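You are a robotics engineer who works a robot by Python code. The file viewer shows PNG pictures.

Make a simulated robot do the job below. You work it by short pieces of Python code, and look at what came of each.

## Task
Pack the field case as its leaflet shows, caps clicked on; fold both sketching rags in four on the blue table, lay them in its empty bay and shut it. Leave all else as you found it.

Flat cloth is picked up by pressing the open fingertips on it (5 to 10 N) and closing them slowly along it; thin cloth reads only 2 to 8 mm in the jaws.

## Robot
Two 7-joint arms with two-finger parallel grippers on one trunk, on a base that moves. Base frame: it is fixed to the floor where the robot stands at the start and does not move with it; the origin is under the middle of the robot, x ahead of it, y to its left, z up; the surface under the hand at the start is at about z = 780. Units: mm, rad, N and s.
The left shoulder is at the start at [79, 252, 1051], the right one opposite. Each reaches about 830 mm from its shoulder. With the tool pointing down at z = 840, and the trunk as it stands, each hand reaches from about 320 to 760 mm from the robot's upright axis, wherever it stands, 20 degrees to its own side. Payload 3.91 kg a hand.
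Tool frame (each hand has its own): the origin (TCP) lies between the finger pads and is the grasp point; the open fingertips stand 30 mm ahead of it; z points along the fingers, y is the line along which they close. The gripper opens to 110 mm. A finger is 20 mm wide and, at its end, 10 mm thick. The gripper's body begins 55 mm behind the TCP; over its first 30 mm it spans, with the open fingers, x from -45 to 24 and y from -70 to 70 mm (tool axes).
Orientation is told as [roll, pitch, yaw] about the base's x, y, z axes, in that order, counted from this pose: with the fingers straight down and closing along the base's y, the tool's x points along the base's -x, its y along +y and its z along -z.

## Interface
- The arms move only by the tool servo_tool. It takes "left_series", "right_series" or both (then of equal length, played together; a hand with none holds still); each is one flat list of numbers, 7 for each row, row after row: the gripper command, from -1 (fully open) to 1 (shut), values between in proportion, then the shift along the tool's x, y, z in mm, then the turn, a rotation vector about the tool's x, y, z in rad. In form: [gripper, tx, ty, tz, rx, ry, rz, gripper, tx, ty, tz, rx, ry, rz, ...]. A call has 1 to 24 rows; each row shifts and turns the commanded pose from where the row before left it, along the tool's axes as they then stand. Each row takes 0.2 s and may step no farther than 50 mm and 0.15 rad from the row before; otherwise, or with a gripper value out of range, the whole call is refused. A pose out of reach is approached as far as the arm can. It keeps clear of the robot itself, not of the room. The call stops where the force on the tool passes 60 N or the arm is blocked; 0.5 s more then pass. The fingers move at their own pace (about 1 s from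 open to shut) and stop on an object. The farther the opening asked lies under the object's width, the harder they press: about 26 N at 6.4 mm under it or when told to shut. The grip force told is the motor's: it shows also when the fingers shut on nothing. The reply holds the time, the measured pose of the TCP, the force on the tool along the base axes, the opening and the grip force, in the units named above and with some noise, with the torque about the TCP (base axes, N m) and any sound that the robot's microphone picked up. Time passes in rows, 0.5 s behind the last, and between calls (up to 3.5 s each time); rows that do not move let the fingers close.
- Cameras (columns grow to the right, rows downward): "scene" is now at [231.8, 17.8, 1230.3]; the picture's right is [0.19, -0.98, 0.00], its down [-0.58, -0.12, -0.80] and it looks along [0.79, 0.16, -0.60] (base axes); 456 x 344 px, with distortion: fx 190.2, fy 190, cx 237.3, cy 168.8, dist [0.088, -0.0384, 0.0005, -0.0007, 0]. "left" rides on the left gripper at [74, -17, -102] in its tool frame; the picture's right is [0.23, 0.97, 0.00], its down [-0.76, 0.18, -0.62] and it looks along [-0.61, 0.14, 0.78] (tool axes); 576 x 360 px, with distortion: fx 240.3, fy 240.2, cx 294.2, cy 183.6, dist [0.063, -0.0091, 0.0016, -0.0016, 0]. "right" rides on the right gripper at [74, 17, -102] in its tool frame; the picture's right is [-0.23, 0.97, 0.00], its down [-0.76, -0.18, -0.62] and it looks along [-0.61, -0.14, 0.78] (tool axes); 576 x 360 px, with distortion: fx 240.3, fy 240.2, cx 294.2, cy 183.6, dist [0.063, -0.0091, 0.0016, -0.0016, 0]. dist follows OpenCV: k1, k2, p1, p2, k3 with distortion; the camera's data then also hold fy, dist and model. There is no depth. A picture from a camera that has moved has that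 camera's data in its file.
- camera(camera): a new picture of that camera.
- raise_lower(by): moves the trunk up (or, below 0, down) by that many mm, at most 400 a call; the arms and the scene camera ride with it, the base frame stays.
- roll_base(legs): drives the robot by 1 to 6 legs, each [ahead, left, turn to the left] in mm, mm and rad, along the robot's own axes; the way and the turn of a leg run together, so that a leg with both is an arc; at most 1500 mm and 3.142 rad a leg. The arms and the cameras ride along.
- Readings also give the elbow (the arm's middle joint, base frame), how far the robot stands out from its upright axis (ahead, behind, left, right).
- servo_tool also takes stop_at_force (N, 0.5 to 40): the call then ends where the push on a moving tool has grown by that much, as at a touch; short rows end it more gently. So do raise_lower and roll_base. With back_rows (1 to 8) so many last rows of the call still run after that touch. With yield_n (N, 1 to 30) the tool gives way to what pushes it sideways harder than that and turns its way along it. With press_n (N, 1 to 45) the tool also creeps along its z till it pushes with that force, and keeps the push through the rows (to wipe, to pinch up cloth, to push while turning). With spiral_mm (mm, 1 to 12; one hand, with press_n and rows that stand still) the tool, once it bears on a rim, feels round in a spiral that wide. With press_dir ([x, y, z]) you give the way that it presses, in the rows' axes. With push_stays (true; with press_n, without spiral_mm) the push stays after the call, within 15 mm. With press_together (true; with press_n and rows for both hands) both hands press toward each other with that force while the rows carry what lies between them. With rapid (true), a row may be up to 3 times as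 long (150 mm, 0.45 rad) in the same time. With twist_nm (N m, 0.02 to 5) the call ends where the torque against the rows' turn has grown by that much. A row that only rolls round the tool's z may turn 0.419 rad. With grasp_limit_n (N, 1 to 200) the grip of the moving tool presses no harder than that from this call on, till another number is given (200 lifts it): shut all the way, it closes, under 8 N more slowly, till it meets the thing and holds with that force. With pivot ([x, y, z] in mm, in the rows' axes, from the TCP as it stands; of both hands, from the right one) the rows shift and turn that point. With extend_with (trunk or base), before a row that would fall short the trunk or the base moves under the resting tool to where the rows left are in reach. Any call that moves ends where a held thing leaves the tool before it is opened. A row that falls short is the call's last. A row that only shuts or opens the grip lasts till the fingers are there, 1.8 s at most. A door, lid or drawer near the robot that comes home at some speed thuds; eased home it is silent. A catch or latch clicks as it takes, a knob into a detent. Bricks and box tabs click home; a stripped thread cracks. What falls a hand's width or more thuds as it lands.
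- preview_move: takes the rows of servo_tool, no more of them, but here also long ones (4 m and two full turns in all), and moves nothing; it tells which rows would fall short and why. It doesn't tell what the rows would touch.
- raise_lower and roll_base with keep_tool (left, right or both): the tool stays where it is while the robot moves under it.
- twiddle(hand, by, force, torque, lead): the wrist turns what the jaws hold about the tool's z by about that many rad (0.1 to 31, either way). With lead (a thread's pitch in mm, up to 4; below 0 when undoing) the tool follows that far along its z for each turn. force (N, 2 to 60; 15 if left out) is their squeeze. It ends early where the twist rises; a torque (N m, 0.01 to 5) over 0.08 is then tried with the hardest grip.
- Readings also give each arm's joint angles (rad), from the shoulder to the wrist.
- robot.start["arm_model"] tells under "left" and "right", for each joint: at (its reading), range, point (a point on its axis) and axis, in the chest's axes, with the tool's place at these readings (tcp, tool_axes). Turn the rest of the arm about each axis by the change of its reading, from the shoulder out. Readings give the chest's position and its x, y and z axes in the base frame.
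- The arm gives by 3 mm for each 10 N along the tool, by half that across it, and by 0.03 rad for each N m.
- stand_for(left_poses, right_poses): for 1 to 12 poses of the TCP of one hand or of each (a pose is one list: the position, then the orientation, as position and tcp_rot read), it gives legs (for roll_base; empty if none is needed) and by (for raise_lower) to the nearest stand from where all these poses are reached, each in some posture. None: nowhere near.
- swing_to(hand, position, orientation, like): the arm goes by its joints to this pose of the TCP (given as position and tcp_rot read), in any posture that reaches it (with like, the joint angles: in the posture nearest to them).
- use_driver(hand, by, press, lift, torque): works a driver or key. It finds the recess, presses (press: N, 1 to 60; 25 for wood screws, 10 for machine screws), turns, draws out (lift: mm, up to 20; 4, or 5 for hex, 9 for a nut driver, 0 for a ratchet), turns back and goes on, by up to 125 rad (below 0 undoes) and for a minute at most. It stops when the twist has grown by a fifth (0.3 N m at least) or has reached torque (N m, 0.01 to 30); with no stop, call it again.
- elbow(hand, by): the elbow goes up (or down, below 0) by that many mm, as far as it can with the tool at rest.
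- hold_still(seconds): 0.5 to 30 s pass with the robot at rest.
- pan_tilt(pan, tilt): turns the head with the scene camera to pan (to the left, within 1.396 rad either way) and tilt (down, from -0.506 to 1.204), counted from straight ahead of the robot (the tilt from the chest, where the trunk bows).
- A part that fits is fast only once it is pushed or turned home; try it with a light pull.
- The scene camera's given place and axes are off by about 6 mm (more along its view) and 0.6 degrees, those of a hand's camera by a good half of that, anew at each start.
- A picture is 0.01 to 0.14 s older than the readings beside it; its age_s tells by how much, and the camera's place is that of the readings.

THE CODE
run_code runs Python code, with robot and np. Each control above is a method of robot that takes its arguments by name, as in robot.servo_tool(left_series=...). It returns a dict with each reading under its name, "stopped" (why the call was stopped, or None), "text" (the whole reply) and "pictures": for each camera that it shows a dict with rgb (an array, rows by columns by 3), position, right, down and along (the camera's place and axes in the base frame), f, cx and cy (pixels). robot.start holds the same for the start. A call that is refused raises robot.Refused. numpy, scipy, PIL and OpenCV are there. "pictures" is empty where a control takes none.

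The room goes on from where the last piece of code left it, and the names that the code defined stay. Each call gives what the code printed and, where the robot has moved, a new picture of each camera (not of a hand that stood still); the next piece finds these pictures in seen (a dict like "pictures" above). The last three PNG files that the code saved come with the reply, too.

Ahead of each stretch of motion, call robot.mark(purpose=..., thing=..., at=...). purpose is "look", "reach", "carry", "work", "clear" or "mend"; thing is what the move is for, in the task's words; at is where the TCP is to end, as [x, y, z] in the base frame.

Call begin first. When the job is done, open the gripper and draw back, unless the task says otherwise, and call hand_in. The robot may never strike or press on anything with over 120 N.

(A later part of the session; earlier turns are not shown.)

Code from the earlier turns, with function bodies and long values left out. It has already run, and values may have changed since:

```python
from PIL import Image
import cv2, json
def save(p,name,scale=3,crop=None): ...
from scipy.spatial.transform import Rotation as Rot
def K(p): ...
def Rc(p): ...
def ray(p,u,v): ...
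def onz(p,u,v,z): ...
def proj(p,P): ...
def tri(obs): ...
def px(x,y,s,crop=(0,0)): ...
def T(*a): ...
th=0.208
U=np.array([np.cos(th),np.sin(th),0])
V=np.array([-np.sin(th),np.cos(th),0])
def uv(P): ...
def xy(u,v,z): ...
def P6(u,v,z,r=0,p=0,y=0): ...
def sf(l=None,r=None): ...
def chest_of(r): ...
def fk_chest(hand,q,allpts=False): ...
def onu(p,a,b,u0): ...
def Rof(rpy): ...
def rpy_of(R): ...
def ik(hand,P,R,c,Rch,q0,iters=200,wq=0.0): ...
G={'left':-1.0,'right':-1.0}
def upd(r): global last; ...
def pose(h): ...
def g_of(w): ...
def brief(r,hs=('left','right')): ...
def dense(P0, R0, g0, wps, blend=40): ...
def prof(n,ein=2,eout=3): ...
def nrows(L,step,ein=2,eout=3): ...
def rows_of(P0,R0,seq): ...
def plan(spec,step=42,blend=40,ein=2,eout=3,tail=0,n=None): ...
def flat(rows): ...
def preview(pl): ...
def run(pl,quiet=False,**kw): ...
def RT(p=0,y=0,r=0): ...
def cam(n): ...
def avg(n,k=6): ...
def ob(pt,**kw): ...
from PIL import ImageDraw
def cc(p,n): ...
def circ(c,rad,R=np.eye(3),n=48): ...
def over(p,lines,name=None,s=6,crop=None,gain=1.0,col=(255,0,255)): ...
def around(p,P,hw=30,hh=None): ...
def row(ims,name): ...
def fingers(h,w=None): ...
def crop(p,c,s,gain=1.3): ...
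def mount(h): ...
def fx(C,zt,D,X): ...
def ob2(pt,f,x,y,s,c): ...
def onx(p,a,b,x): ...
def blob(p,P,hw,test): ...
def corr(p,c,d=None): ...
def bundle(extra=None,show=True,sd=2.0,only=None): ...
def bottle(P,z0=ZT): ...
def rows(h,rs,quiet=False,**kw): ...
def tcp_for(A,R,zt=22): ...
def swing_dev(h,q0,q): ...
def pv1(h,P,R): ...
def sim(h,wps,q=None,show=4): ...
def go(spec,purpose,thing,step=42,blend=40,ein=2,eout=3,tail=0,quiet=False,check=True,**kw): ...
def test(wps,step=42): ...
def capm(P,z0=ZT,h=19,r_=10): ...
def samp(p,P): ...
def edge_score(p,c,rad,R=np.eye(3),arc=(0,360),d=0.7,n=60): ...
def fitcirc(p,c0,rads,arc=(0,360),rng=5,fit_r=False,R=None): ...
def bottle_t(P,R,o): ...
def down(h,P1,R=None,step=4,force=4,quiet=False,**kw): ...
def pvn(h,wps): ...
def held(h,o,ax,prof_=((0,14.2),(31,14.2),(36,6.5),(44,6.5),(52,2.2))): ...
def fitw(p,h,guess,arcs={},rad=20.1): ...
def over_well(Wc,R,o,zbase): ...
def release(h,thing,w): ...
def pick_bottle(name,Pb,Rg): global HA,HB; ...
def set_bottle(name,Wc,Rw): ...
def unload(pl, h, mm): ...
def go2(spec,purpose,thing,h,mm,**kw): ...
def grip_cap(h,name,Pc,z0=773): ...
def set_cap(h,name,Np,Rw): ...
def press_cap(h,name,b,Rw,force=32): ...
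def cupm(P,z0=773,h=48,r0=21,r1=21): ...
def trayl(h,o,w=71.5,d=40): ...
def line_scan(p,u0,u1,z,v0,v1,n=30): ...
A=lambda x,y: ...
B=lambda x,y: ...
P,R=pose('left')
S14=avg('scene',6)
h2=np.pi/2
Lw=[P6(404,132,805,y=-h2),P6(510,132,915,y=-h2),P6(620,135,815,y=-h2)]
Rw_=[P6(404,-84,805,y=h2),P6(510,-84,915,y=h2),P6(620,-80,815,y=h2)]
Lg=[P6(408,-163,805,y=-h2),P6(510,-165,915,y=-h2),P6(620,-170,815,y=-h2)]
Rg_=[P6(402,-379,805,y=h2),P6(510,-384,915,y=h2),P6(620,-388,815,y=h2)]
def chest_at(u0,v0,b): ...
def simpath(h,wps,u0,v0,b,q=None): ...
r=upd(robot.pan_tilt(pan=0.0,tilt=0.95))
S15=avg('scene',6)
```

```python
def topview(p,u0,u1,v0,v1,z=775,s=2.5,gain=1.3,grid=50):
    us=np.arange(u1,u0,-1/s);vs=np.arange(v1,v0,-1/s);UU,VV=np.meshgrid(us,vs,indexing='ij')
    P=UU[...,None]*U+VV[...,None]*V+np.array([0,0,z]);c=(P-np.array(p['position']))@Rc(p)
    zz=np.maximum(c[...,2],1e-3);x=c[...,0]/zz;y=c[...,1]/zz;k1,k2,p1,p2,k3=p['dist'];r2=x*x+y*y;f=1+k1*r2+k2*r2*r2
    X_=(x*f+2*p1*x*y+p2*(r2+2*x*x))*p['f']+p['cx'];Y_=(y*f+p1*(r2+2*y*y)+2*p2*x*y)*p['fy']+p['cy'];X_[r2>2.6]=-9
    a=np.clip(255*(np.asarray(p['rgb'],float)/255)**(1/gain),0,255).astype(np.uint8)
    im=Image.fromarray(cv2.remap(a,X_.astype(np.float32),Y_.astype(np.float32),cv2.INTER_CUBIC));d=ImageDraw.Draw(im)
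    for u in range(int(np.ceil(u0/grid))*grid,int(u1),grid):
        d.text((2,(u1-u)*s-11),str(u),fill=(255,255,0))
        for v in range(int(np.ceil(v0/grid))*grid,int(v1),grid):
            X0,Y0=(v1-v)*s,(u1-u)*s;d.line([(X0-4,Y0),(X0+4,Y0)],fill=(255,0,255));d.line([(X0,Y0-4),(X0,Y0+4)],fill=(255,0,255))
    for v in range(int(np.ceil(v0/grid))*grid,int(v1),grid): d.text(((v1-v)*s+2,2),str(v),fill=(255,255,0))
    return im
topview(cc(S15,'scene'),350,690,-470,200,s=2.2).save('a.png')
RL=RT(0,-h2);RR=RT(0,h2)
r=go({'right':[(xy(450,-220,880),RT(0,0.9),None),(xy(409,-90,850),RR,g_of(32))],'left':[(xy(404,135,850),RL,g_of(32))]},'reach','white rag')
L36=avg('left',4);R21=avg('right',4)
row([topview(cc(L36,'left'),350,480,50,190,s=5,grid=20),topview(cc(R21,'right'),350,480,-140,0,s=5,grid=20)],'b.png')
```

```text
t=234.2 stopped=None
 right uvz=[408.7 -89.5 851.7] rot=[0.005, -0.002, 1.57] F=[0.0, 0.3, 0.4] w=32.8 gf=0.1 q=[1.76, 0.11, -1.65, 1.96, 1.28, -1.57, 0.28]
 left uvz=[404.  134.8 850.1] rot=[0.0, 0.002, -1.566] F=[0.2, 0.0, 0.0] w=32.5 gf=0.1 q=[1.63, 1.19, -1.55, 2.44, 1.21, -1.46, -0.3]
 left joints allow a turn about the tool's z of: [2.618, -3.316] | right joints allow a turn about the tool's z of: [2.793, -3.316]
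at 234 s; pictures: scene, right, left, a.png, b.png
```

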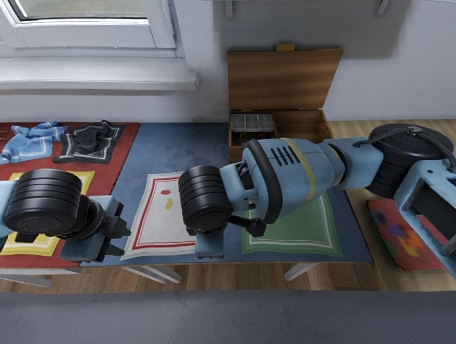

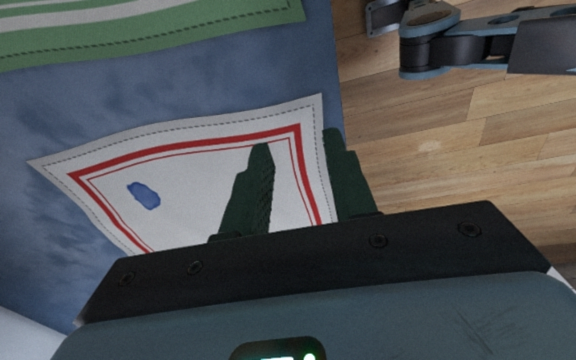

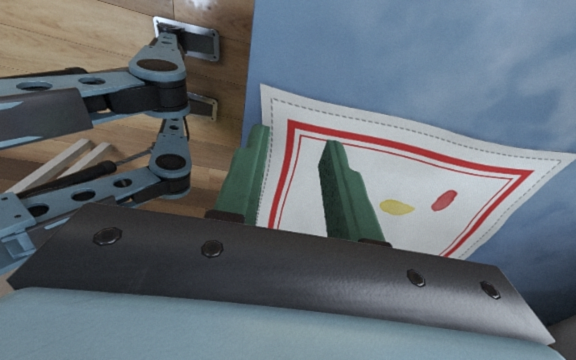

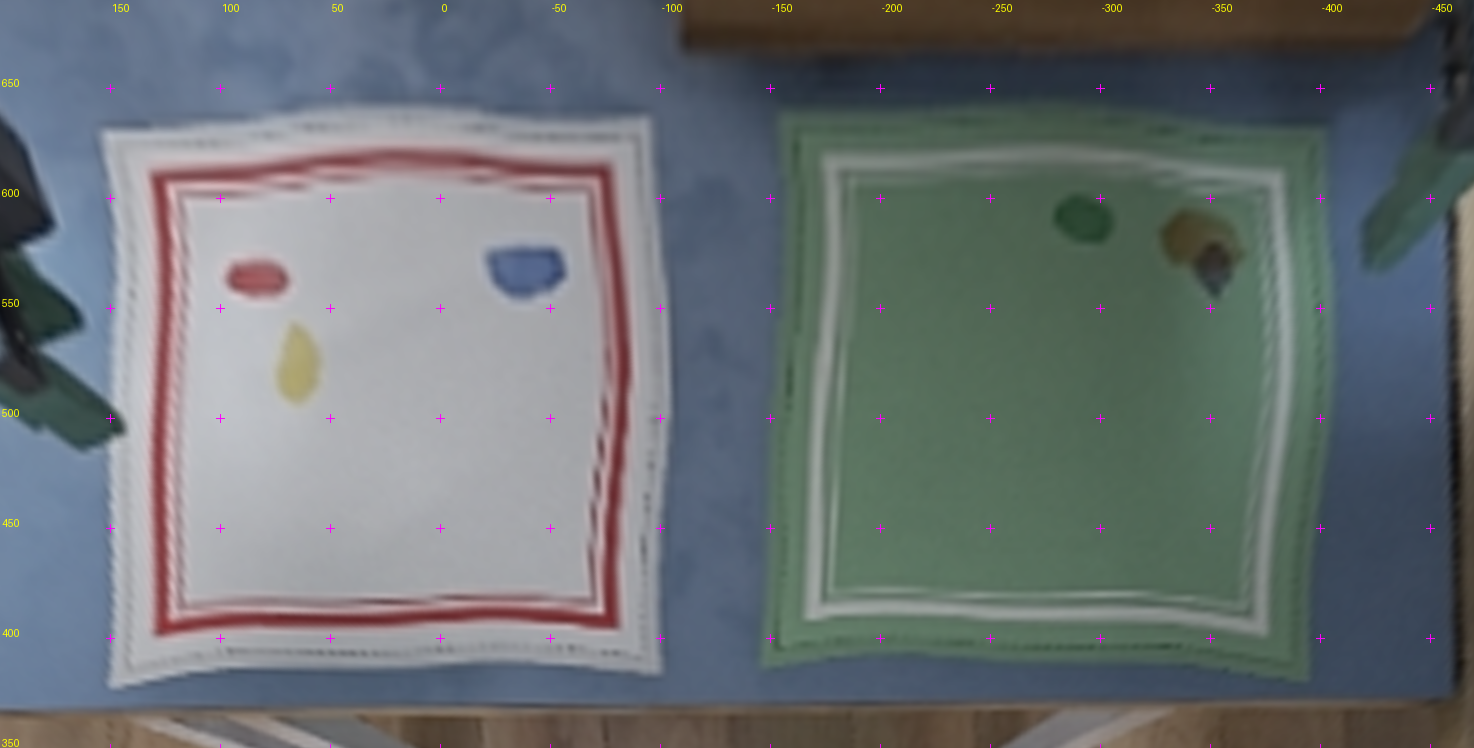

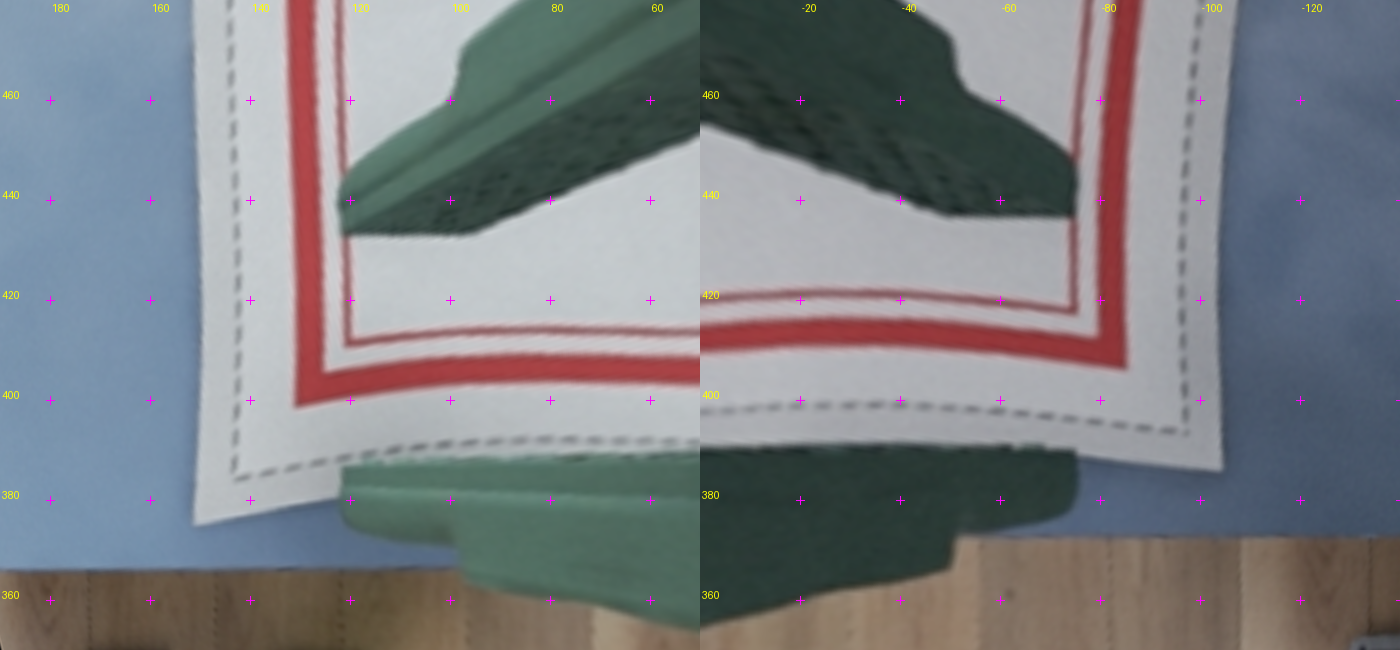

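```python
print('BL',uv(onz(cc(L36,'left'),576,154,775)),'BR',uv(onz(cc(R21,'right'),27,160.5,775)))
PL=xy(400,138,813);PR=xy(409.5,-91.5,813)
r=go({'left':[(PL,RL,None)],'right':[(PR,RR,None)]},'reach','white rag',step=15,ein=1,eout=2)
def both(rs,quiet=False,hs=('left','right'),**kw):
    r=upd(robot.servo_tool(**{h+'_series':flat(rs) for h in hs},**kw))
    for h in hs: G[h]=rs[-1][0]
    if not quiet: brief(r,hs)
    return r
robot.mark(purpose="work", thing="white rag", at=list(PL-[0,0,6]))
Z6=[0]*6
r=both([[G['left']]+Z6]*4,press_n=7,grasp_limit_n=200)
L37=avg('left',3)
r=both([[g_of(w)]+Z6 for w in(27,22,17,12,6)]+[[1]+Z6]*2,press_n=7)
L38=avg('left',3);R22=avg('right',3)
row([crop(L37,(220,70,380,200),4,1.2),crop(L38,(220,70,380,200),4,1.2),crop(R22,(220,70,380,200),4,1.5)],'a.png')
```

```text
BL [625.8 153.8 775. ] BR [ 633.7 -102.1  775. ]
t=235.6 stopped=None
 left uvz=[399.7 138.3 812.8] rot=[-0.002, -0.005, -1.575] F=[0.4, -0.3, 0.3] w=32.5 gf=0.0 q=[1.55, 1.19, -1.59, 2.4, 1.1, -1.39, -0.32]
 right uvz=[409.7 -91.7 812.9] rot=[-0.004, -0.002, 1.57] F=[-0.1, 0.3, 0.5] w=32.8 gf=0.1 q=[1.72, 0.11, -1.72, 1.92, 1.21, -1.51, 0.27]
 left joints allow a turn about the tool's z of: [2.793, -3.316] | right joints allow a turn about the tool's z of: [2.967, -3.316]
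t=236.6 stopped=None
 left uvz=[399.9 138.5 808.9] rot=[-0.002, -0.003, -1.575] F=[-0.5, 0.5, 8.0] w=32.5 gf=0.1 q=[1.54, 1.19, -1.59, 2.39, 1.09, -1.39, -0.32]
 right uvz=[409.9 -91.9 805.3] rot=[-0.004, -0.002, 1.572] F=[0.3, -0.5, 5.8] w=32.8 gf=0.1 q=[1.71, 0.12, -1.74, 1.91, 1.19, -1.5, 0.26]
 left joints allow a turn about the tool's z of: [2.793, -3.316] | right joints allow a turn about the tool's z of: [2.967, -3.316]
t=239.4 stopped=None
 left uvz=[400.5 137.4 808.9] rot=[0.0, -0.004, -1.578] F=[0.5, -1.8, 6.0] w=2.3 gf=26.0 q=[1.54, 1.18, -1.59, 2.4, 1.09, -1.39, -0.32]
 right uvz=[410.  -91.4 805.4] rot=[-0.005, -0.003, 1.569] F=[-0.3, 2.0, 7.4] w=2.3 gf=25.7 q=[1.7, 0.11, -1.73, 1.91, 1.19, -1.5, 0.26]
 left joints allow a turn about the tool's z of: [2.793, -3.316] | right joints allow a turn about the tool's z of: [2.967, -3.316]
at 239 s; pictures: scene, right, left, a.png
```

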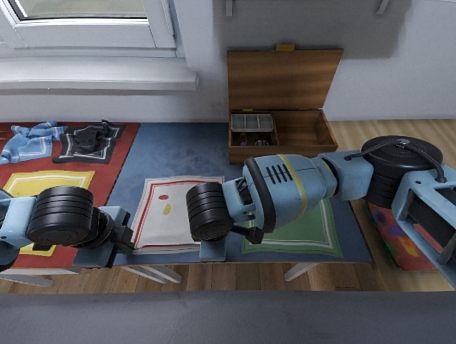

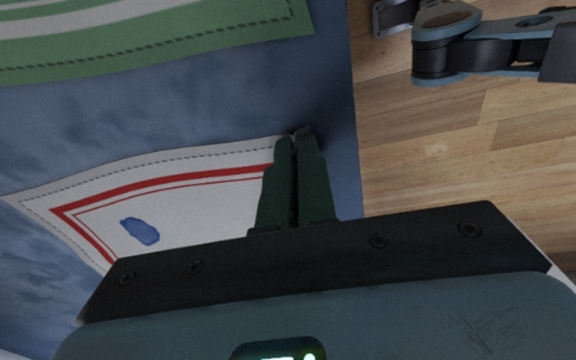

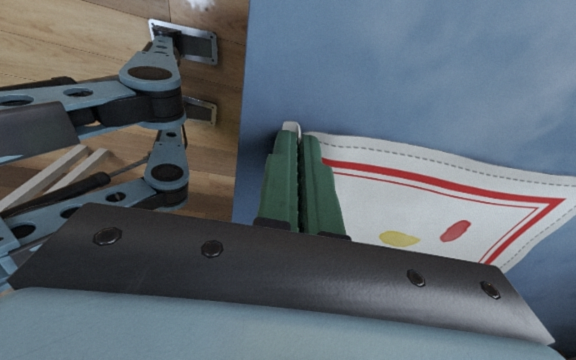

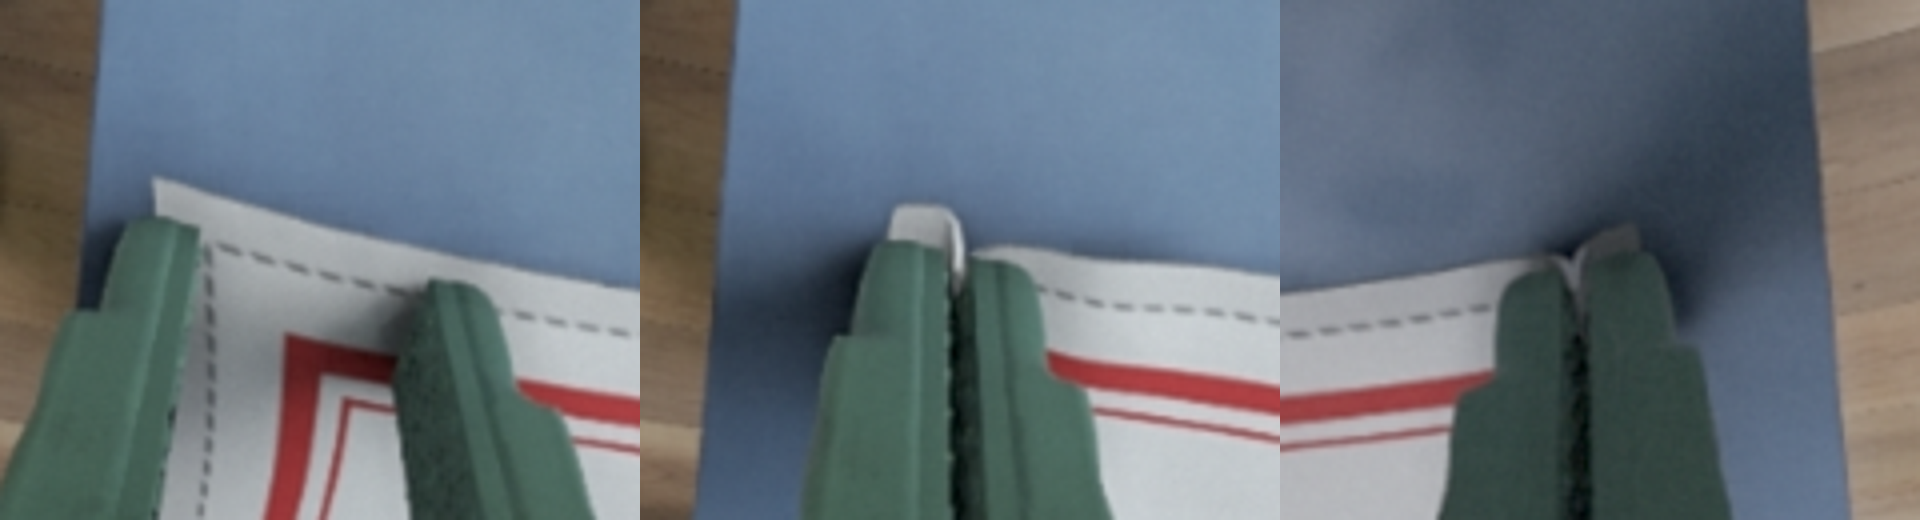

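```python
print('BR',uv(onz(cc(R22,'right'),1,197,775)))
S16=avg('scene',4)
TZ={'left':778.9,'right':775.3}
def tipc(h): P,R=pose(h);return P+R[:,2]*30
def lean(h,a): return RT(0,-h2,-a) if h=='left' else RT(0,h2,a)
def tcp_tip(T,R): return np.array(T,float)-R[:,2]*30
def run_seq(seqs,purpose,thing,extra={},quiet=False,**kw):
    pl={h:rows_of(*pose(h),s) for h,s in seqs.items()}
    for h,mm in extra.items():
        t=pose(h)[1].T@np.array([0,0,mm]);pl[h][0][1:4]=list(np.array(pl[h][0][1:4])+t)
    t=preview(pl)
    if not t.startswith('every'): print('NOT RUN:',t); raise RuntimeError('preview')
    h=list(seqs)[0];robot.mark(purpose=purpose,thing=thing,at=[float(a) for a in seqs[h][-1][0]])
    return run(pl,quiet,**kw)
T0={h:uv(tipc(h)) for h in('left','right')};print(T0)
def arc(h,f,rad=86,ht=74,la=0.4,dv=0):
    a=np.pi*f;R=lean(h,la*max(0,(f-0.25)/0.75))
    return tcp_tip(xy(T0[h][0]+rad*(1-np.cos(a)),T0[h][1]+dv*f,TZ[h]+ht*np.sin(a)+10*f),R),R,1
fs=0.72*prof(11,2,2)
r=run_seq({h:[arc(h,f,dv=2) for f in fs] for h in('left','right')},'work','white rag',extra={'left':2.5,'right':2.5})
L39=avg('left',3);R23=avg('right',3);S17=avg('scene',4)
row([crop(L39,(140,40,576,260),2,1.2),crop(R23,(0,40,436,260),2,1.5)],'a.png');crop(S17,(90,130,290,290),6,1.3).save('b.png')
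```

```text
BR [617.3 -99.1 775. ]
{'left': array([400.5, 137.2, 778.9]), 'right': array([410.1, -91.3, 775.4])}
t=242.1 stopped=None
 left uvz=[548.2 140.1 871.7] rot=[-0.251, 0.004, -1.568] F=[0.7, -1.2, 0.1] w=2.3 gf=26.3 q=[1.76, 0.88, -1.46, 1.75, 1.57, -1.67, -0.69]
 right uvz=[558.9 -89.8 868. ] rot=[0.253, -0.003, 1.571] F=[-0.4, 1.1, 0.6] w=2.3 gf=26.1 q=[1.81, 0.04, -1.52, 1.26, 1.58, -1.62, -0.35]
 left joints allow a turn about the tool's z of: [2.269, -3.665] | right joints allow a turn about the tool's z of: [3.316, -2.618]
at 242 s; pictures: scene, right, left, a.png, b.png
```

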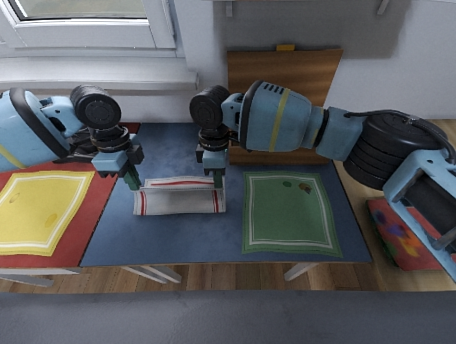

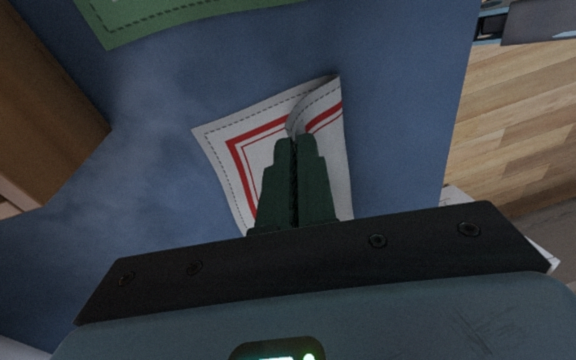

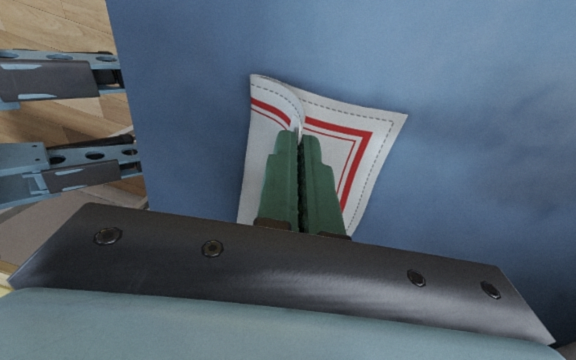

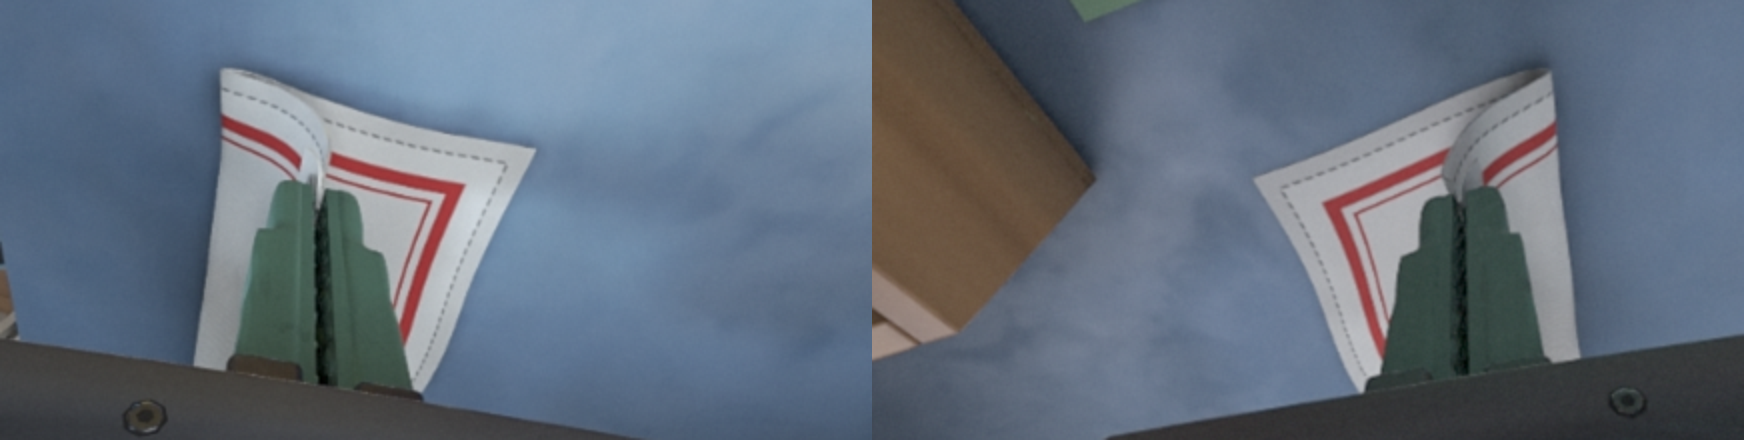

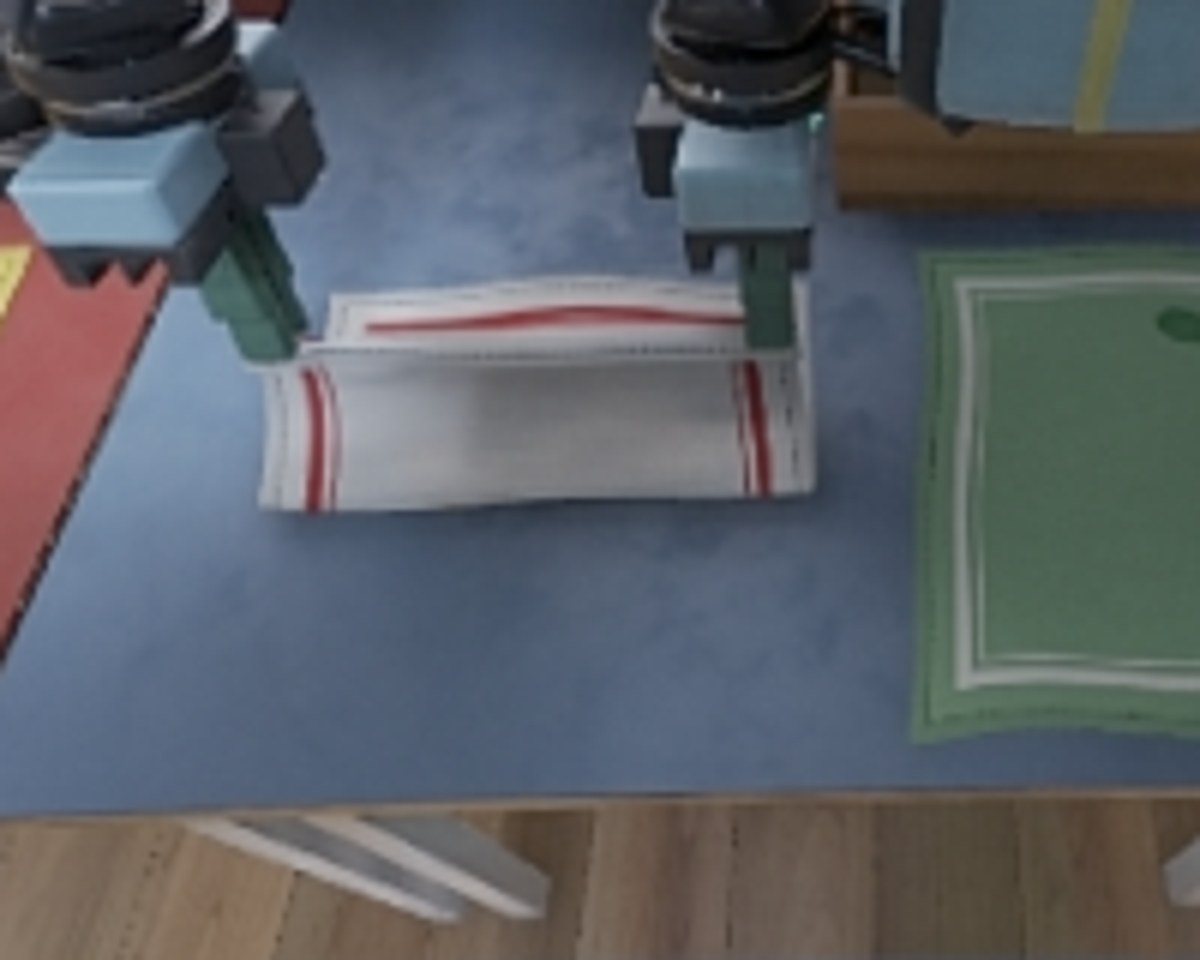

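```python
qL=cc(L39,'left');qR=cc(R23,'right')
print('L corner',uv(onz(qL,*px(536,149,2,(140,40)),776)),'crease',uv(onz(qL,*px(221,70,2,(140,40)),779)),'tip',uv(tipc('left')))
print('R corner',uv(onz(qR,*px(1254-872,179,2,(0,40)),774)),'crease',uv(onz(qR,*px(1551-872,70,2,(0,40)),777)),'tip',uv(tipc('right')))
row([crop(L39,(265,85,335,165),10,1.1),crop(R23,(260,85,330,165),10,1.6)],'a.png')
```

```text
L corner [607.5 159.  776. ] crease [483.9 151.  779. ] tip [540.7 140.2 842.6]
R corner [619.6 -99.8 774. ] crease [ 494.3 -105.3  777. ] tip [551.4 -89.8 839. ]
at 242 s; pictures: a.png
```

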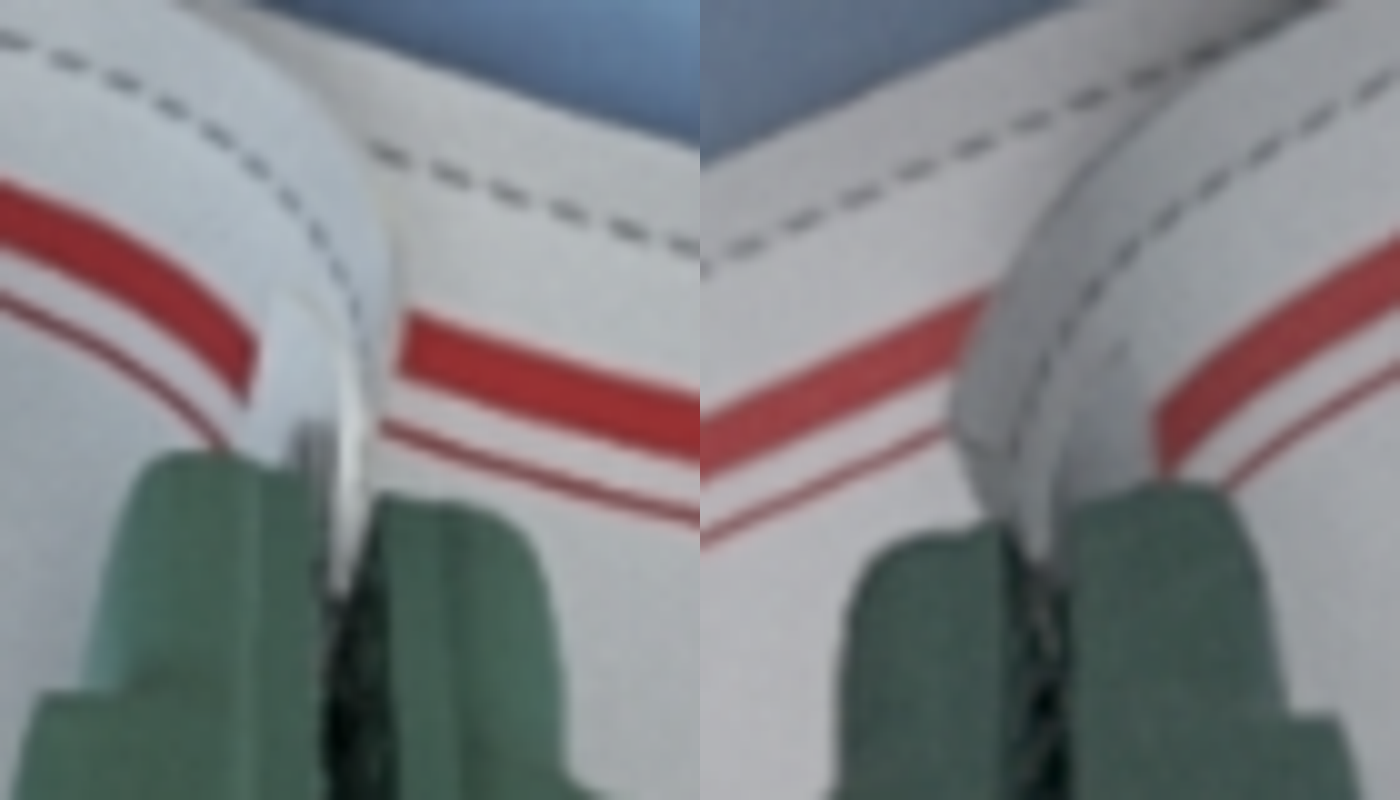

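```python
END={'left':(569,143.5),'right':(579.5,-86.5)}
def fin(h,t):
    a=uv(tipc(h));f=0.72+0.28*t;A=np.pi*f;w=(np.cos(np.pi*.72)-np.cos(A))/(np.cos(np.pi*.72)+1)
    R=lean(h,0.25+0.17*t);return tcp_tip(xy(a[0]+(END[h][0]-a[0])*w,a[1]+(END[h][1]-a[1])*t,TZ[h]+74*np.sin(A)+7.2+4.8*t),R),R,1
r=run_seq({h:[fin(h,t) for t in prof(7,1,3)] for h in('left','right')},'work','white rag')
robot.mark(purpose="clear", thing="white rag", at=list(pose('left')[0]))
r=both([[g_of(20)]+Z6])
L40=avg('left',3);R24=avg('right',3);S18=avg('scene',4)
row([crop(L40,(200,50,450,220),3.5,1.1),crop(R24,(140,50,390,220),3.5,1.5)],'a.png');crop(S18,(110,140,260,240),8,1.3).save('b.png')
```

```text
t=243.9 stopped=None
 left uvz=[581.2 143.9 819. ] rot=[-0.417, -0.007, -1.571] F=[0.1, -0.6, 0.6] w=2.3 gf=26.5 q=[1.7, 0.71, -1.48, 1.38, 1.61, -1.72, -0.9]
 right uvz=[591.5 -86.7 814.7] rot=[0.416, 0.002, 1.569] F=[0.3, 0.8, 0.7] w=2.3 gf=26.5 q=[1.73, -0.16, -1.52, 0.72, 1.62, -1.67, -0.68]
 left joints allow a turn about the tool's z of: [2.094, -3.84] | right joints allow a turn about the tool's z of: [3.665, -2.269]
t=244.5 stopped=None
 left uvz=[581.2 144.  819.1] rot=[-0.417, -0.007, -1.571] F=[0.2, -0.3, 0.5] w=20.4 gf=0.1 q=[1.7, 0.71, -1.48, 1.38, 1.61, -1.72, -0.9]
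 right uvz=[591.5 -86.6 814.8] rot=[0.415, 0.002, 1.571] F=[0.3, 0.7, 0.6] w=20.4 gf=0.0 q=[1.73, -0.16, -1.52, 0.72, 1.62, -1.67, -0.68]
 left joints allow a turn about the tool's z of: [2.094, -3.84] | right joints allow a turn about the tool's z of: [3.665, -2.269]
at 245 s; pictures: scene, right, left, a.png, b.png
```

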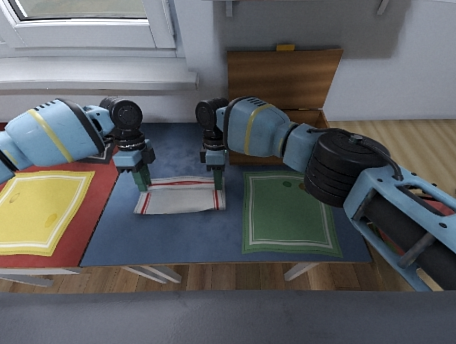

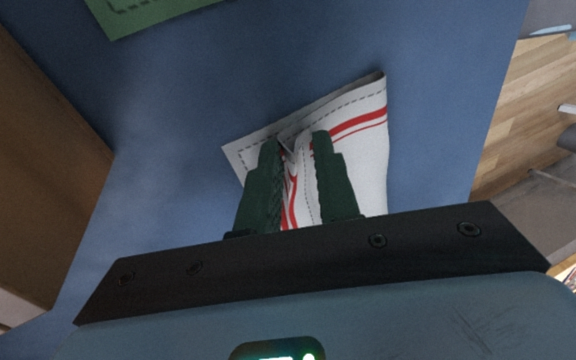

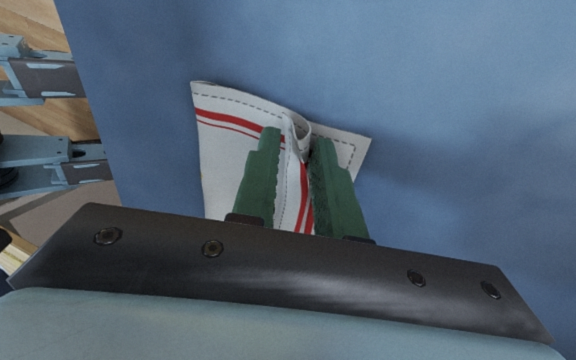

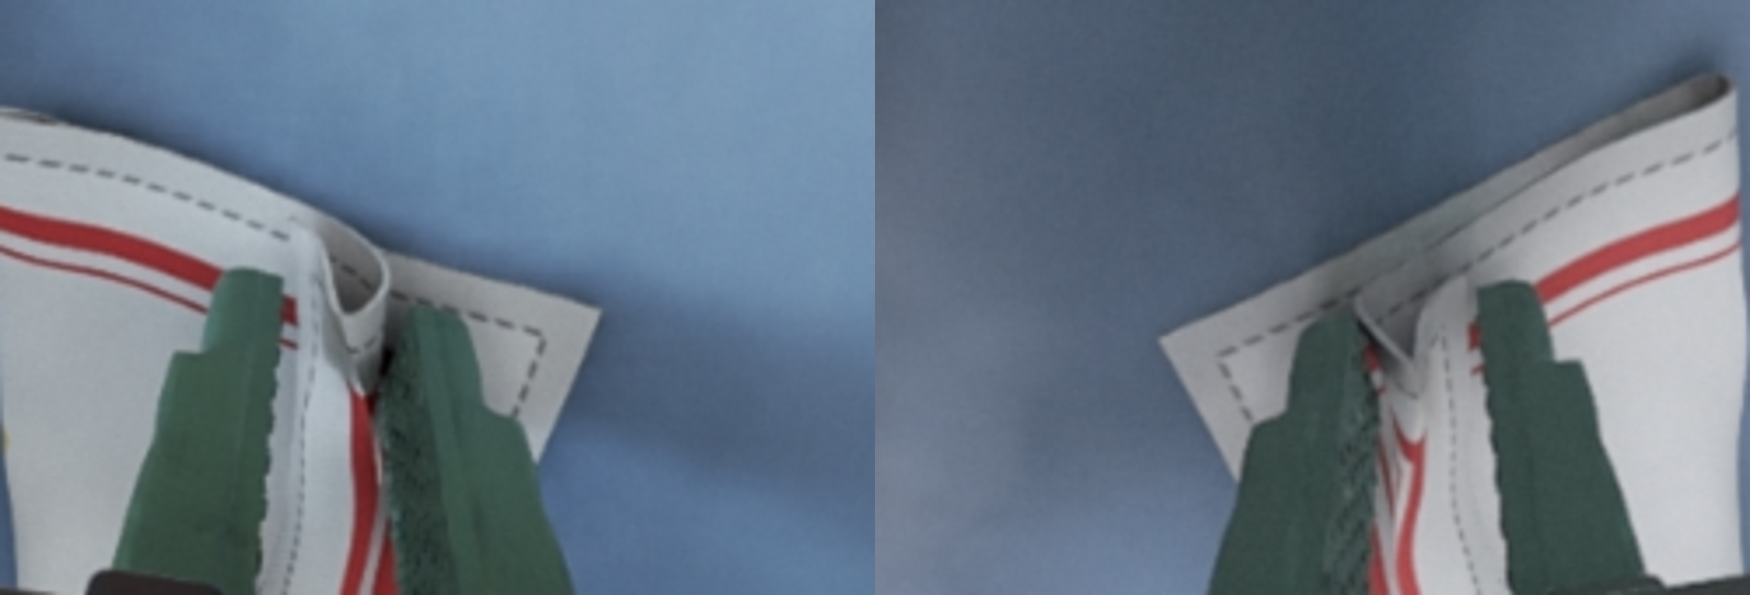

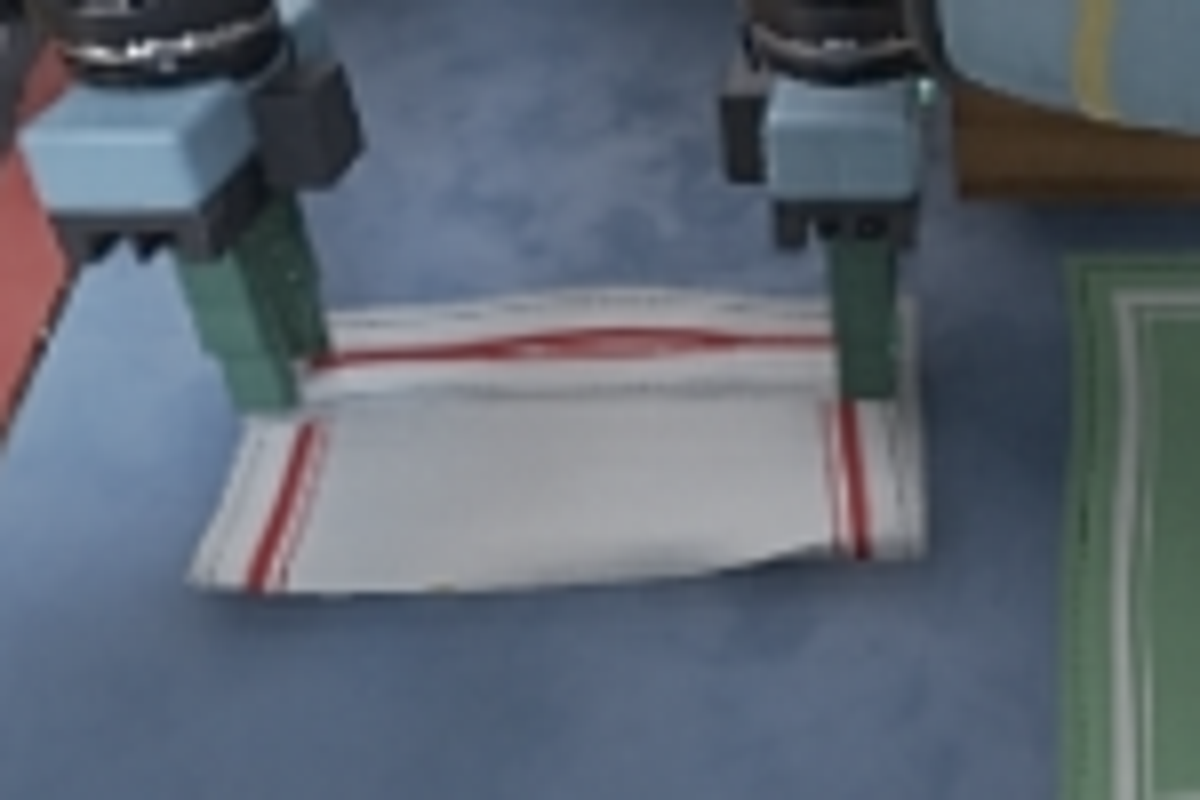

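```python
qL=cc(L40,'left');qR=cc(R24,'right')
print('L flap',uv(onz(qL,*px(295,215,3.5,(200,50)),781)),'loop',uv(onz(qL,*px(388,280,3.5,(200,50)),786)),'corner',uv(onz(qL,*px(602,309,3.5,(200,50)),776)))
print('R flap',uv(onz(qR,*px(1470-875,275,3.5,(140,50)),780)),'loop',uv(onz(qR,*px(1355-875,297,3.5,(140,50)),784)),'corner',uv(onz(qR,*px(1158-875,338,3.5,(140,50)),774)))
U0={'left':564,'right':575};VV={'left':143.5,'right':-86.5}
def sw(h,du,z,a,w): R=lean(h,a);return tcp_tip(xy(U0[h]+du,VV[h],TZ[h]+z),R),R,g_of(w)
pre=[(3,13,0.3,28),(0,12,0.17,36),(0,8,0.05,36),(0,4,0,36),(0,4,0,36)]
r=run_seq({h:[sw(h,*a) for a in pre] for h in U0},'work','white rag')
L41=avg('left',3);R25=avg('right',3)
r=run_seq({h:[sw(h,du,4,0,36) for du in(4,10,17,24,30,34)] for h in U0},'work','white rag')
L42=avg('left',3);R26=avg('right',3)
row([crop(L41,(220,70,400,200),4.5,1.1),crop(R25,(190,70,370,200),4.5,1.5)],'a.png');row([crop(L42,(220,70,400,200),4.5,1.1),crop(R26,(190,70,370,200),4.5,1.5)],'b.png')
```

```text
L flap [552.8 156.3 781. ] loop [573.3 154.3 786. ] corner [606.9 159.3 776. ]
R flap [564.  -92.3 780. ] loop [587.  -99.2 784. ] corner [ 619.9 -101.4  774. ]
t=245.9 stopped=None
 left uvz=[564.2 143.4 812.7] rot=[-0.005, 0.009, -1.564] F=[0.3, -0.2, 0.3] w=36.3 gf=0.0 q=[1.67, 0.92, -1.51, 1.82, 1.3, -1.42, -0.64]
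 right uvz=[574.6 -86.3 809.9] rot=[0.007, -0.002, 1.576] F=[0.1, 0.4, 0.4] w=36.3 gf=0.1 q=[1.77, 0.05, -1.65, 1.33, 1.34, -1.43, -0.27]
 left joints allow a turn about the tool's z of: [2.269, -3.665] | right joints allow a turn about the tool's z of: [3.84, -2.618]
t=247.5 stopped=None
 left uvz=[597.9 142.5 813. ] rot=[0.002, 0.0, -1.575] F=[0.1, -0.1, 0.3] w=36.3 gf=0.0 q=[1.68, 0.85, -1.49, 1.69, 1.32, -1.41, -0.73]
 right uvz=[609.5 -86.4 809.2] rot=[-0.003, 0.007, 1.567] F=[0.0, 0.5, 0.3] w=36.3 gf=0.2 q=[1.77, -0.0, -1.63, 1.16, 1.35, -1.42, -0.38]
 left joints allow a turn about the tool's z of: [2.269, -3.84] | right joints allow a turn about the tool's z of: [3.491, -2.618]
at 247 s; pictures: scene, right, left, a.png, b.png
```

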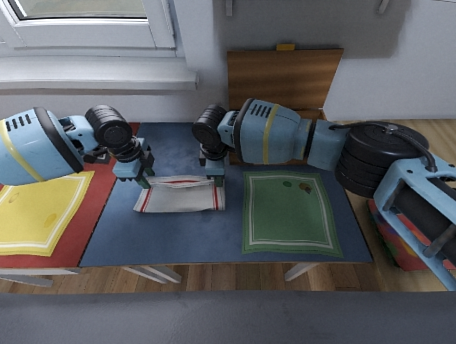

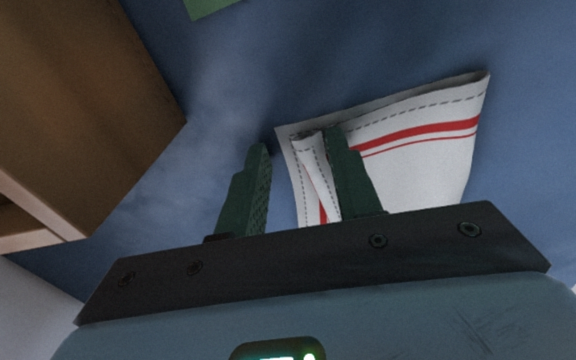

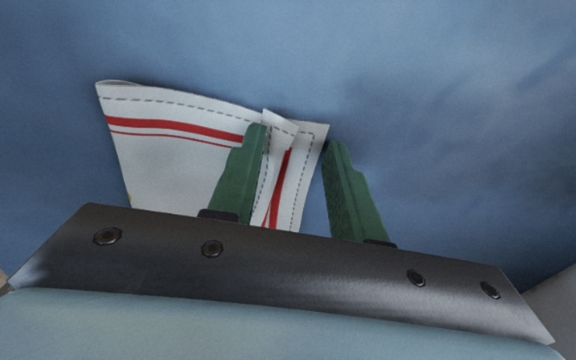

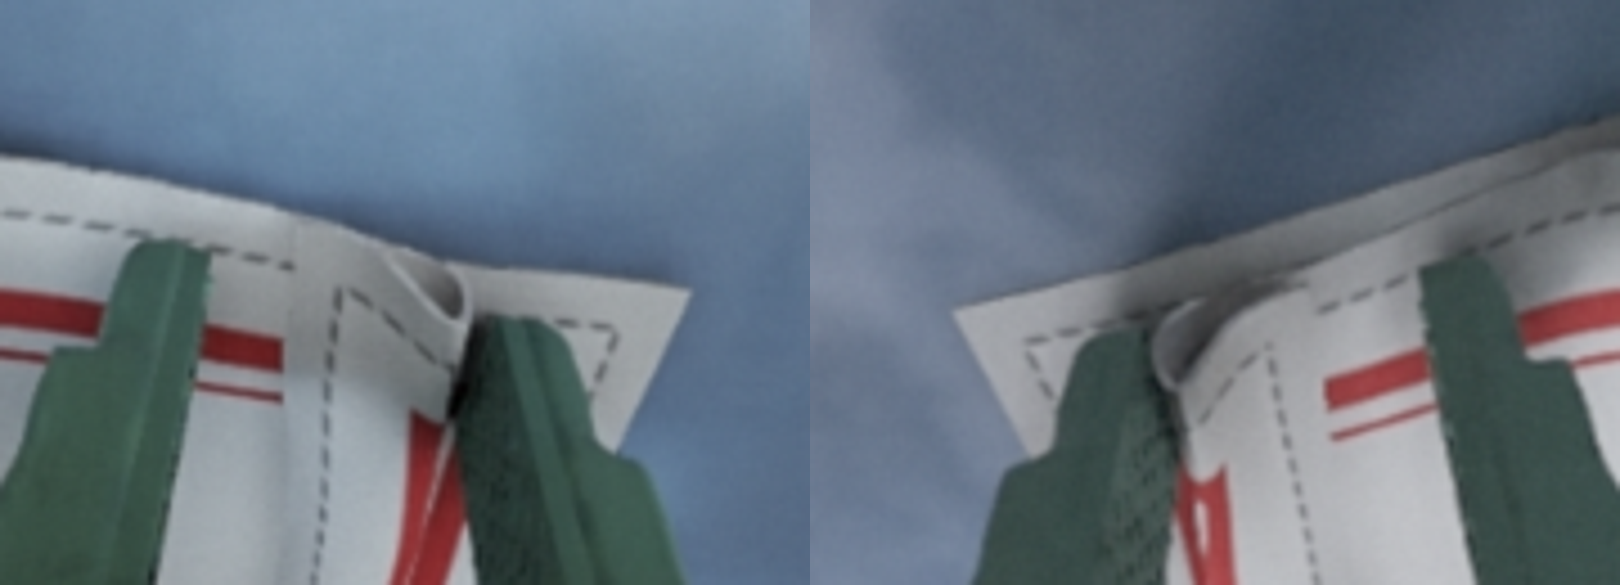

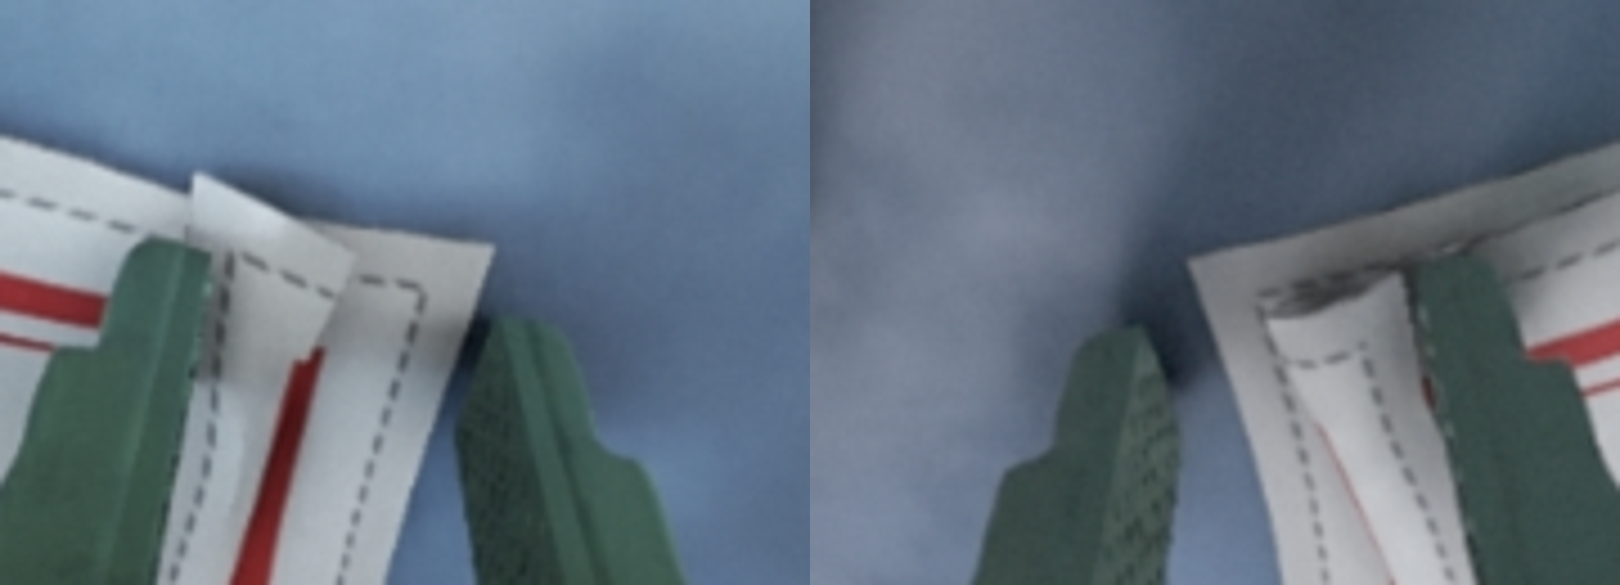

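```python
r=run_seq({h:[sw(h,du,z,0,36) for du,z in((38,4),(44,3.7),(51,3.5),(58,3.5),(64,3.5),(68,4))] for h in U0},'work','white rag')
L43=avg('left',3);R27=avg('right',3);S19=avg('scene',4)
row([crop(L43,(140,50,400,210),3.3,1.1),crop(R27,(220,50,520,210),3.3,1.5)],'a.png');crop(S19,(110,140,260,240),8,1.3).save('b.png')
```

```text
t=249.1 stopped=None
 left uvz=[631.7 144.3 813. ] rot=[0.002, 0.0, -1.575] F=[0.0, 0.0, 0.4] w=36.3 gf=0.0 q=[1.69, 0.78, -1.48, 1.53, 1.33, -1.42, -0.82]
 right uvz=[642.3 -86.7 809.1] rot=[-0.004, 0.0, 1.567] F=[0.2, 0.3, 0.3] w=36.3 gf=0.1 q=[1.77, -0.06, -1.6, 0.97, 1.36, -1.41, -0.52]
 left joints allow a turn about the tool's z of: [2.094, -3.84] | right joints allow a turn about the tool's z of: [3.491, -2.443]
at 249 s; pictures: scene, right, left, a.png, b.png
```

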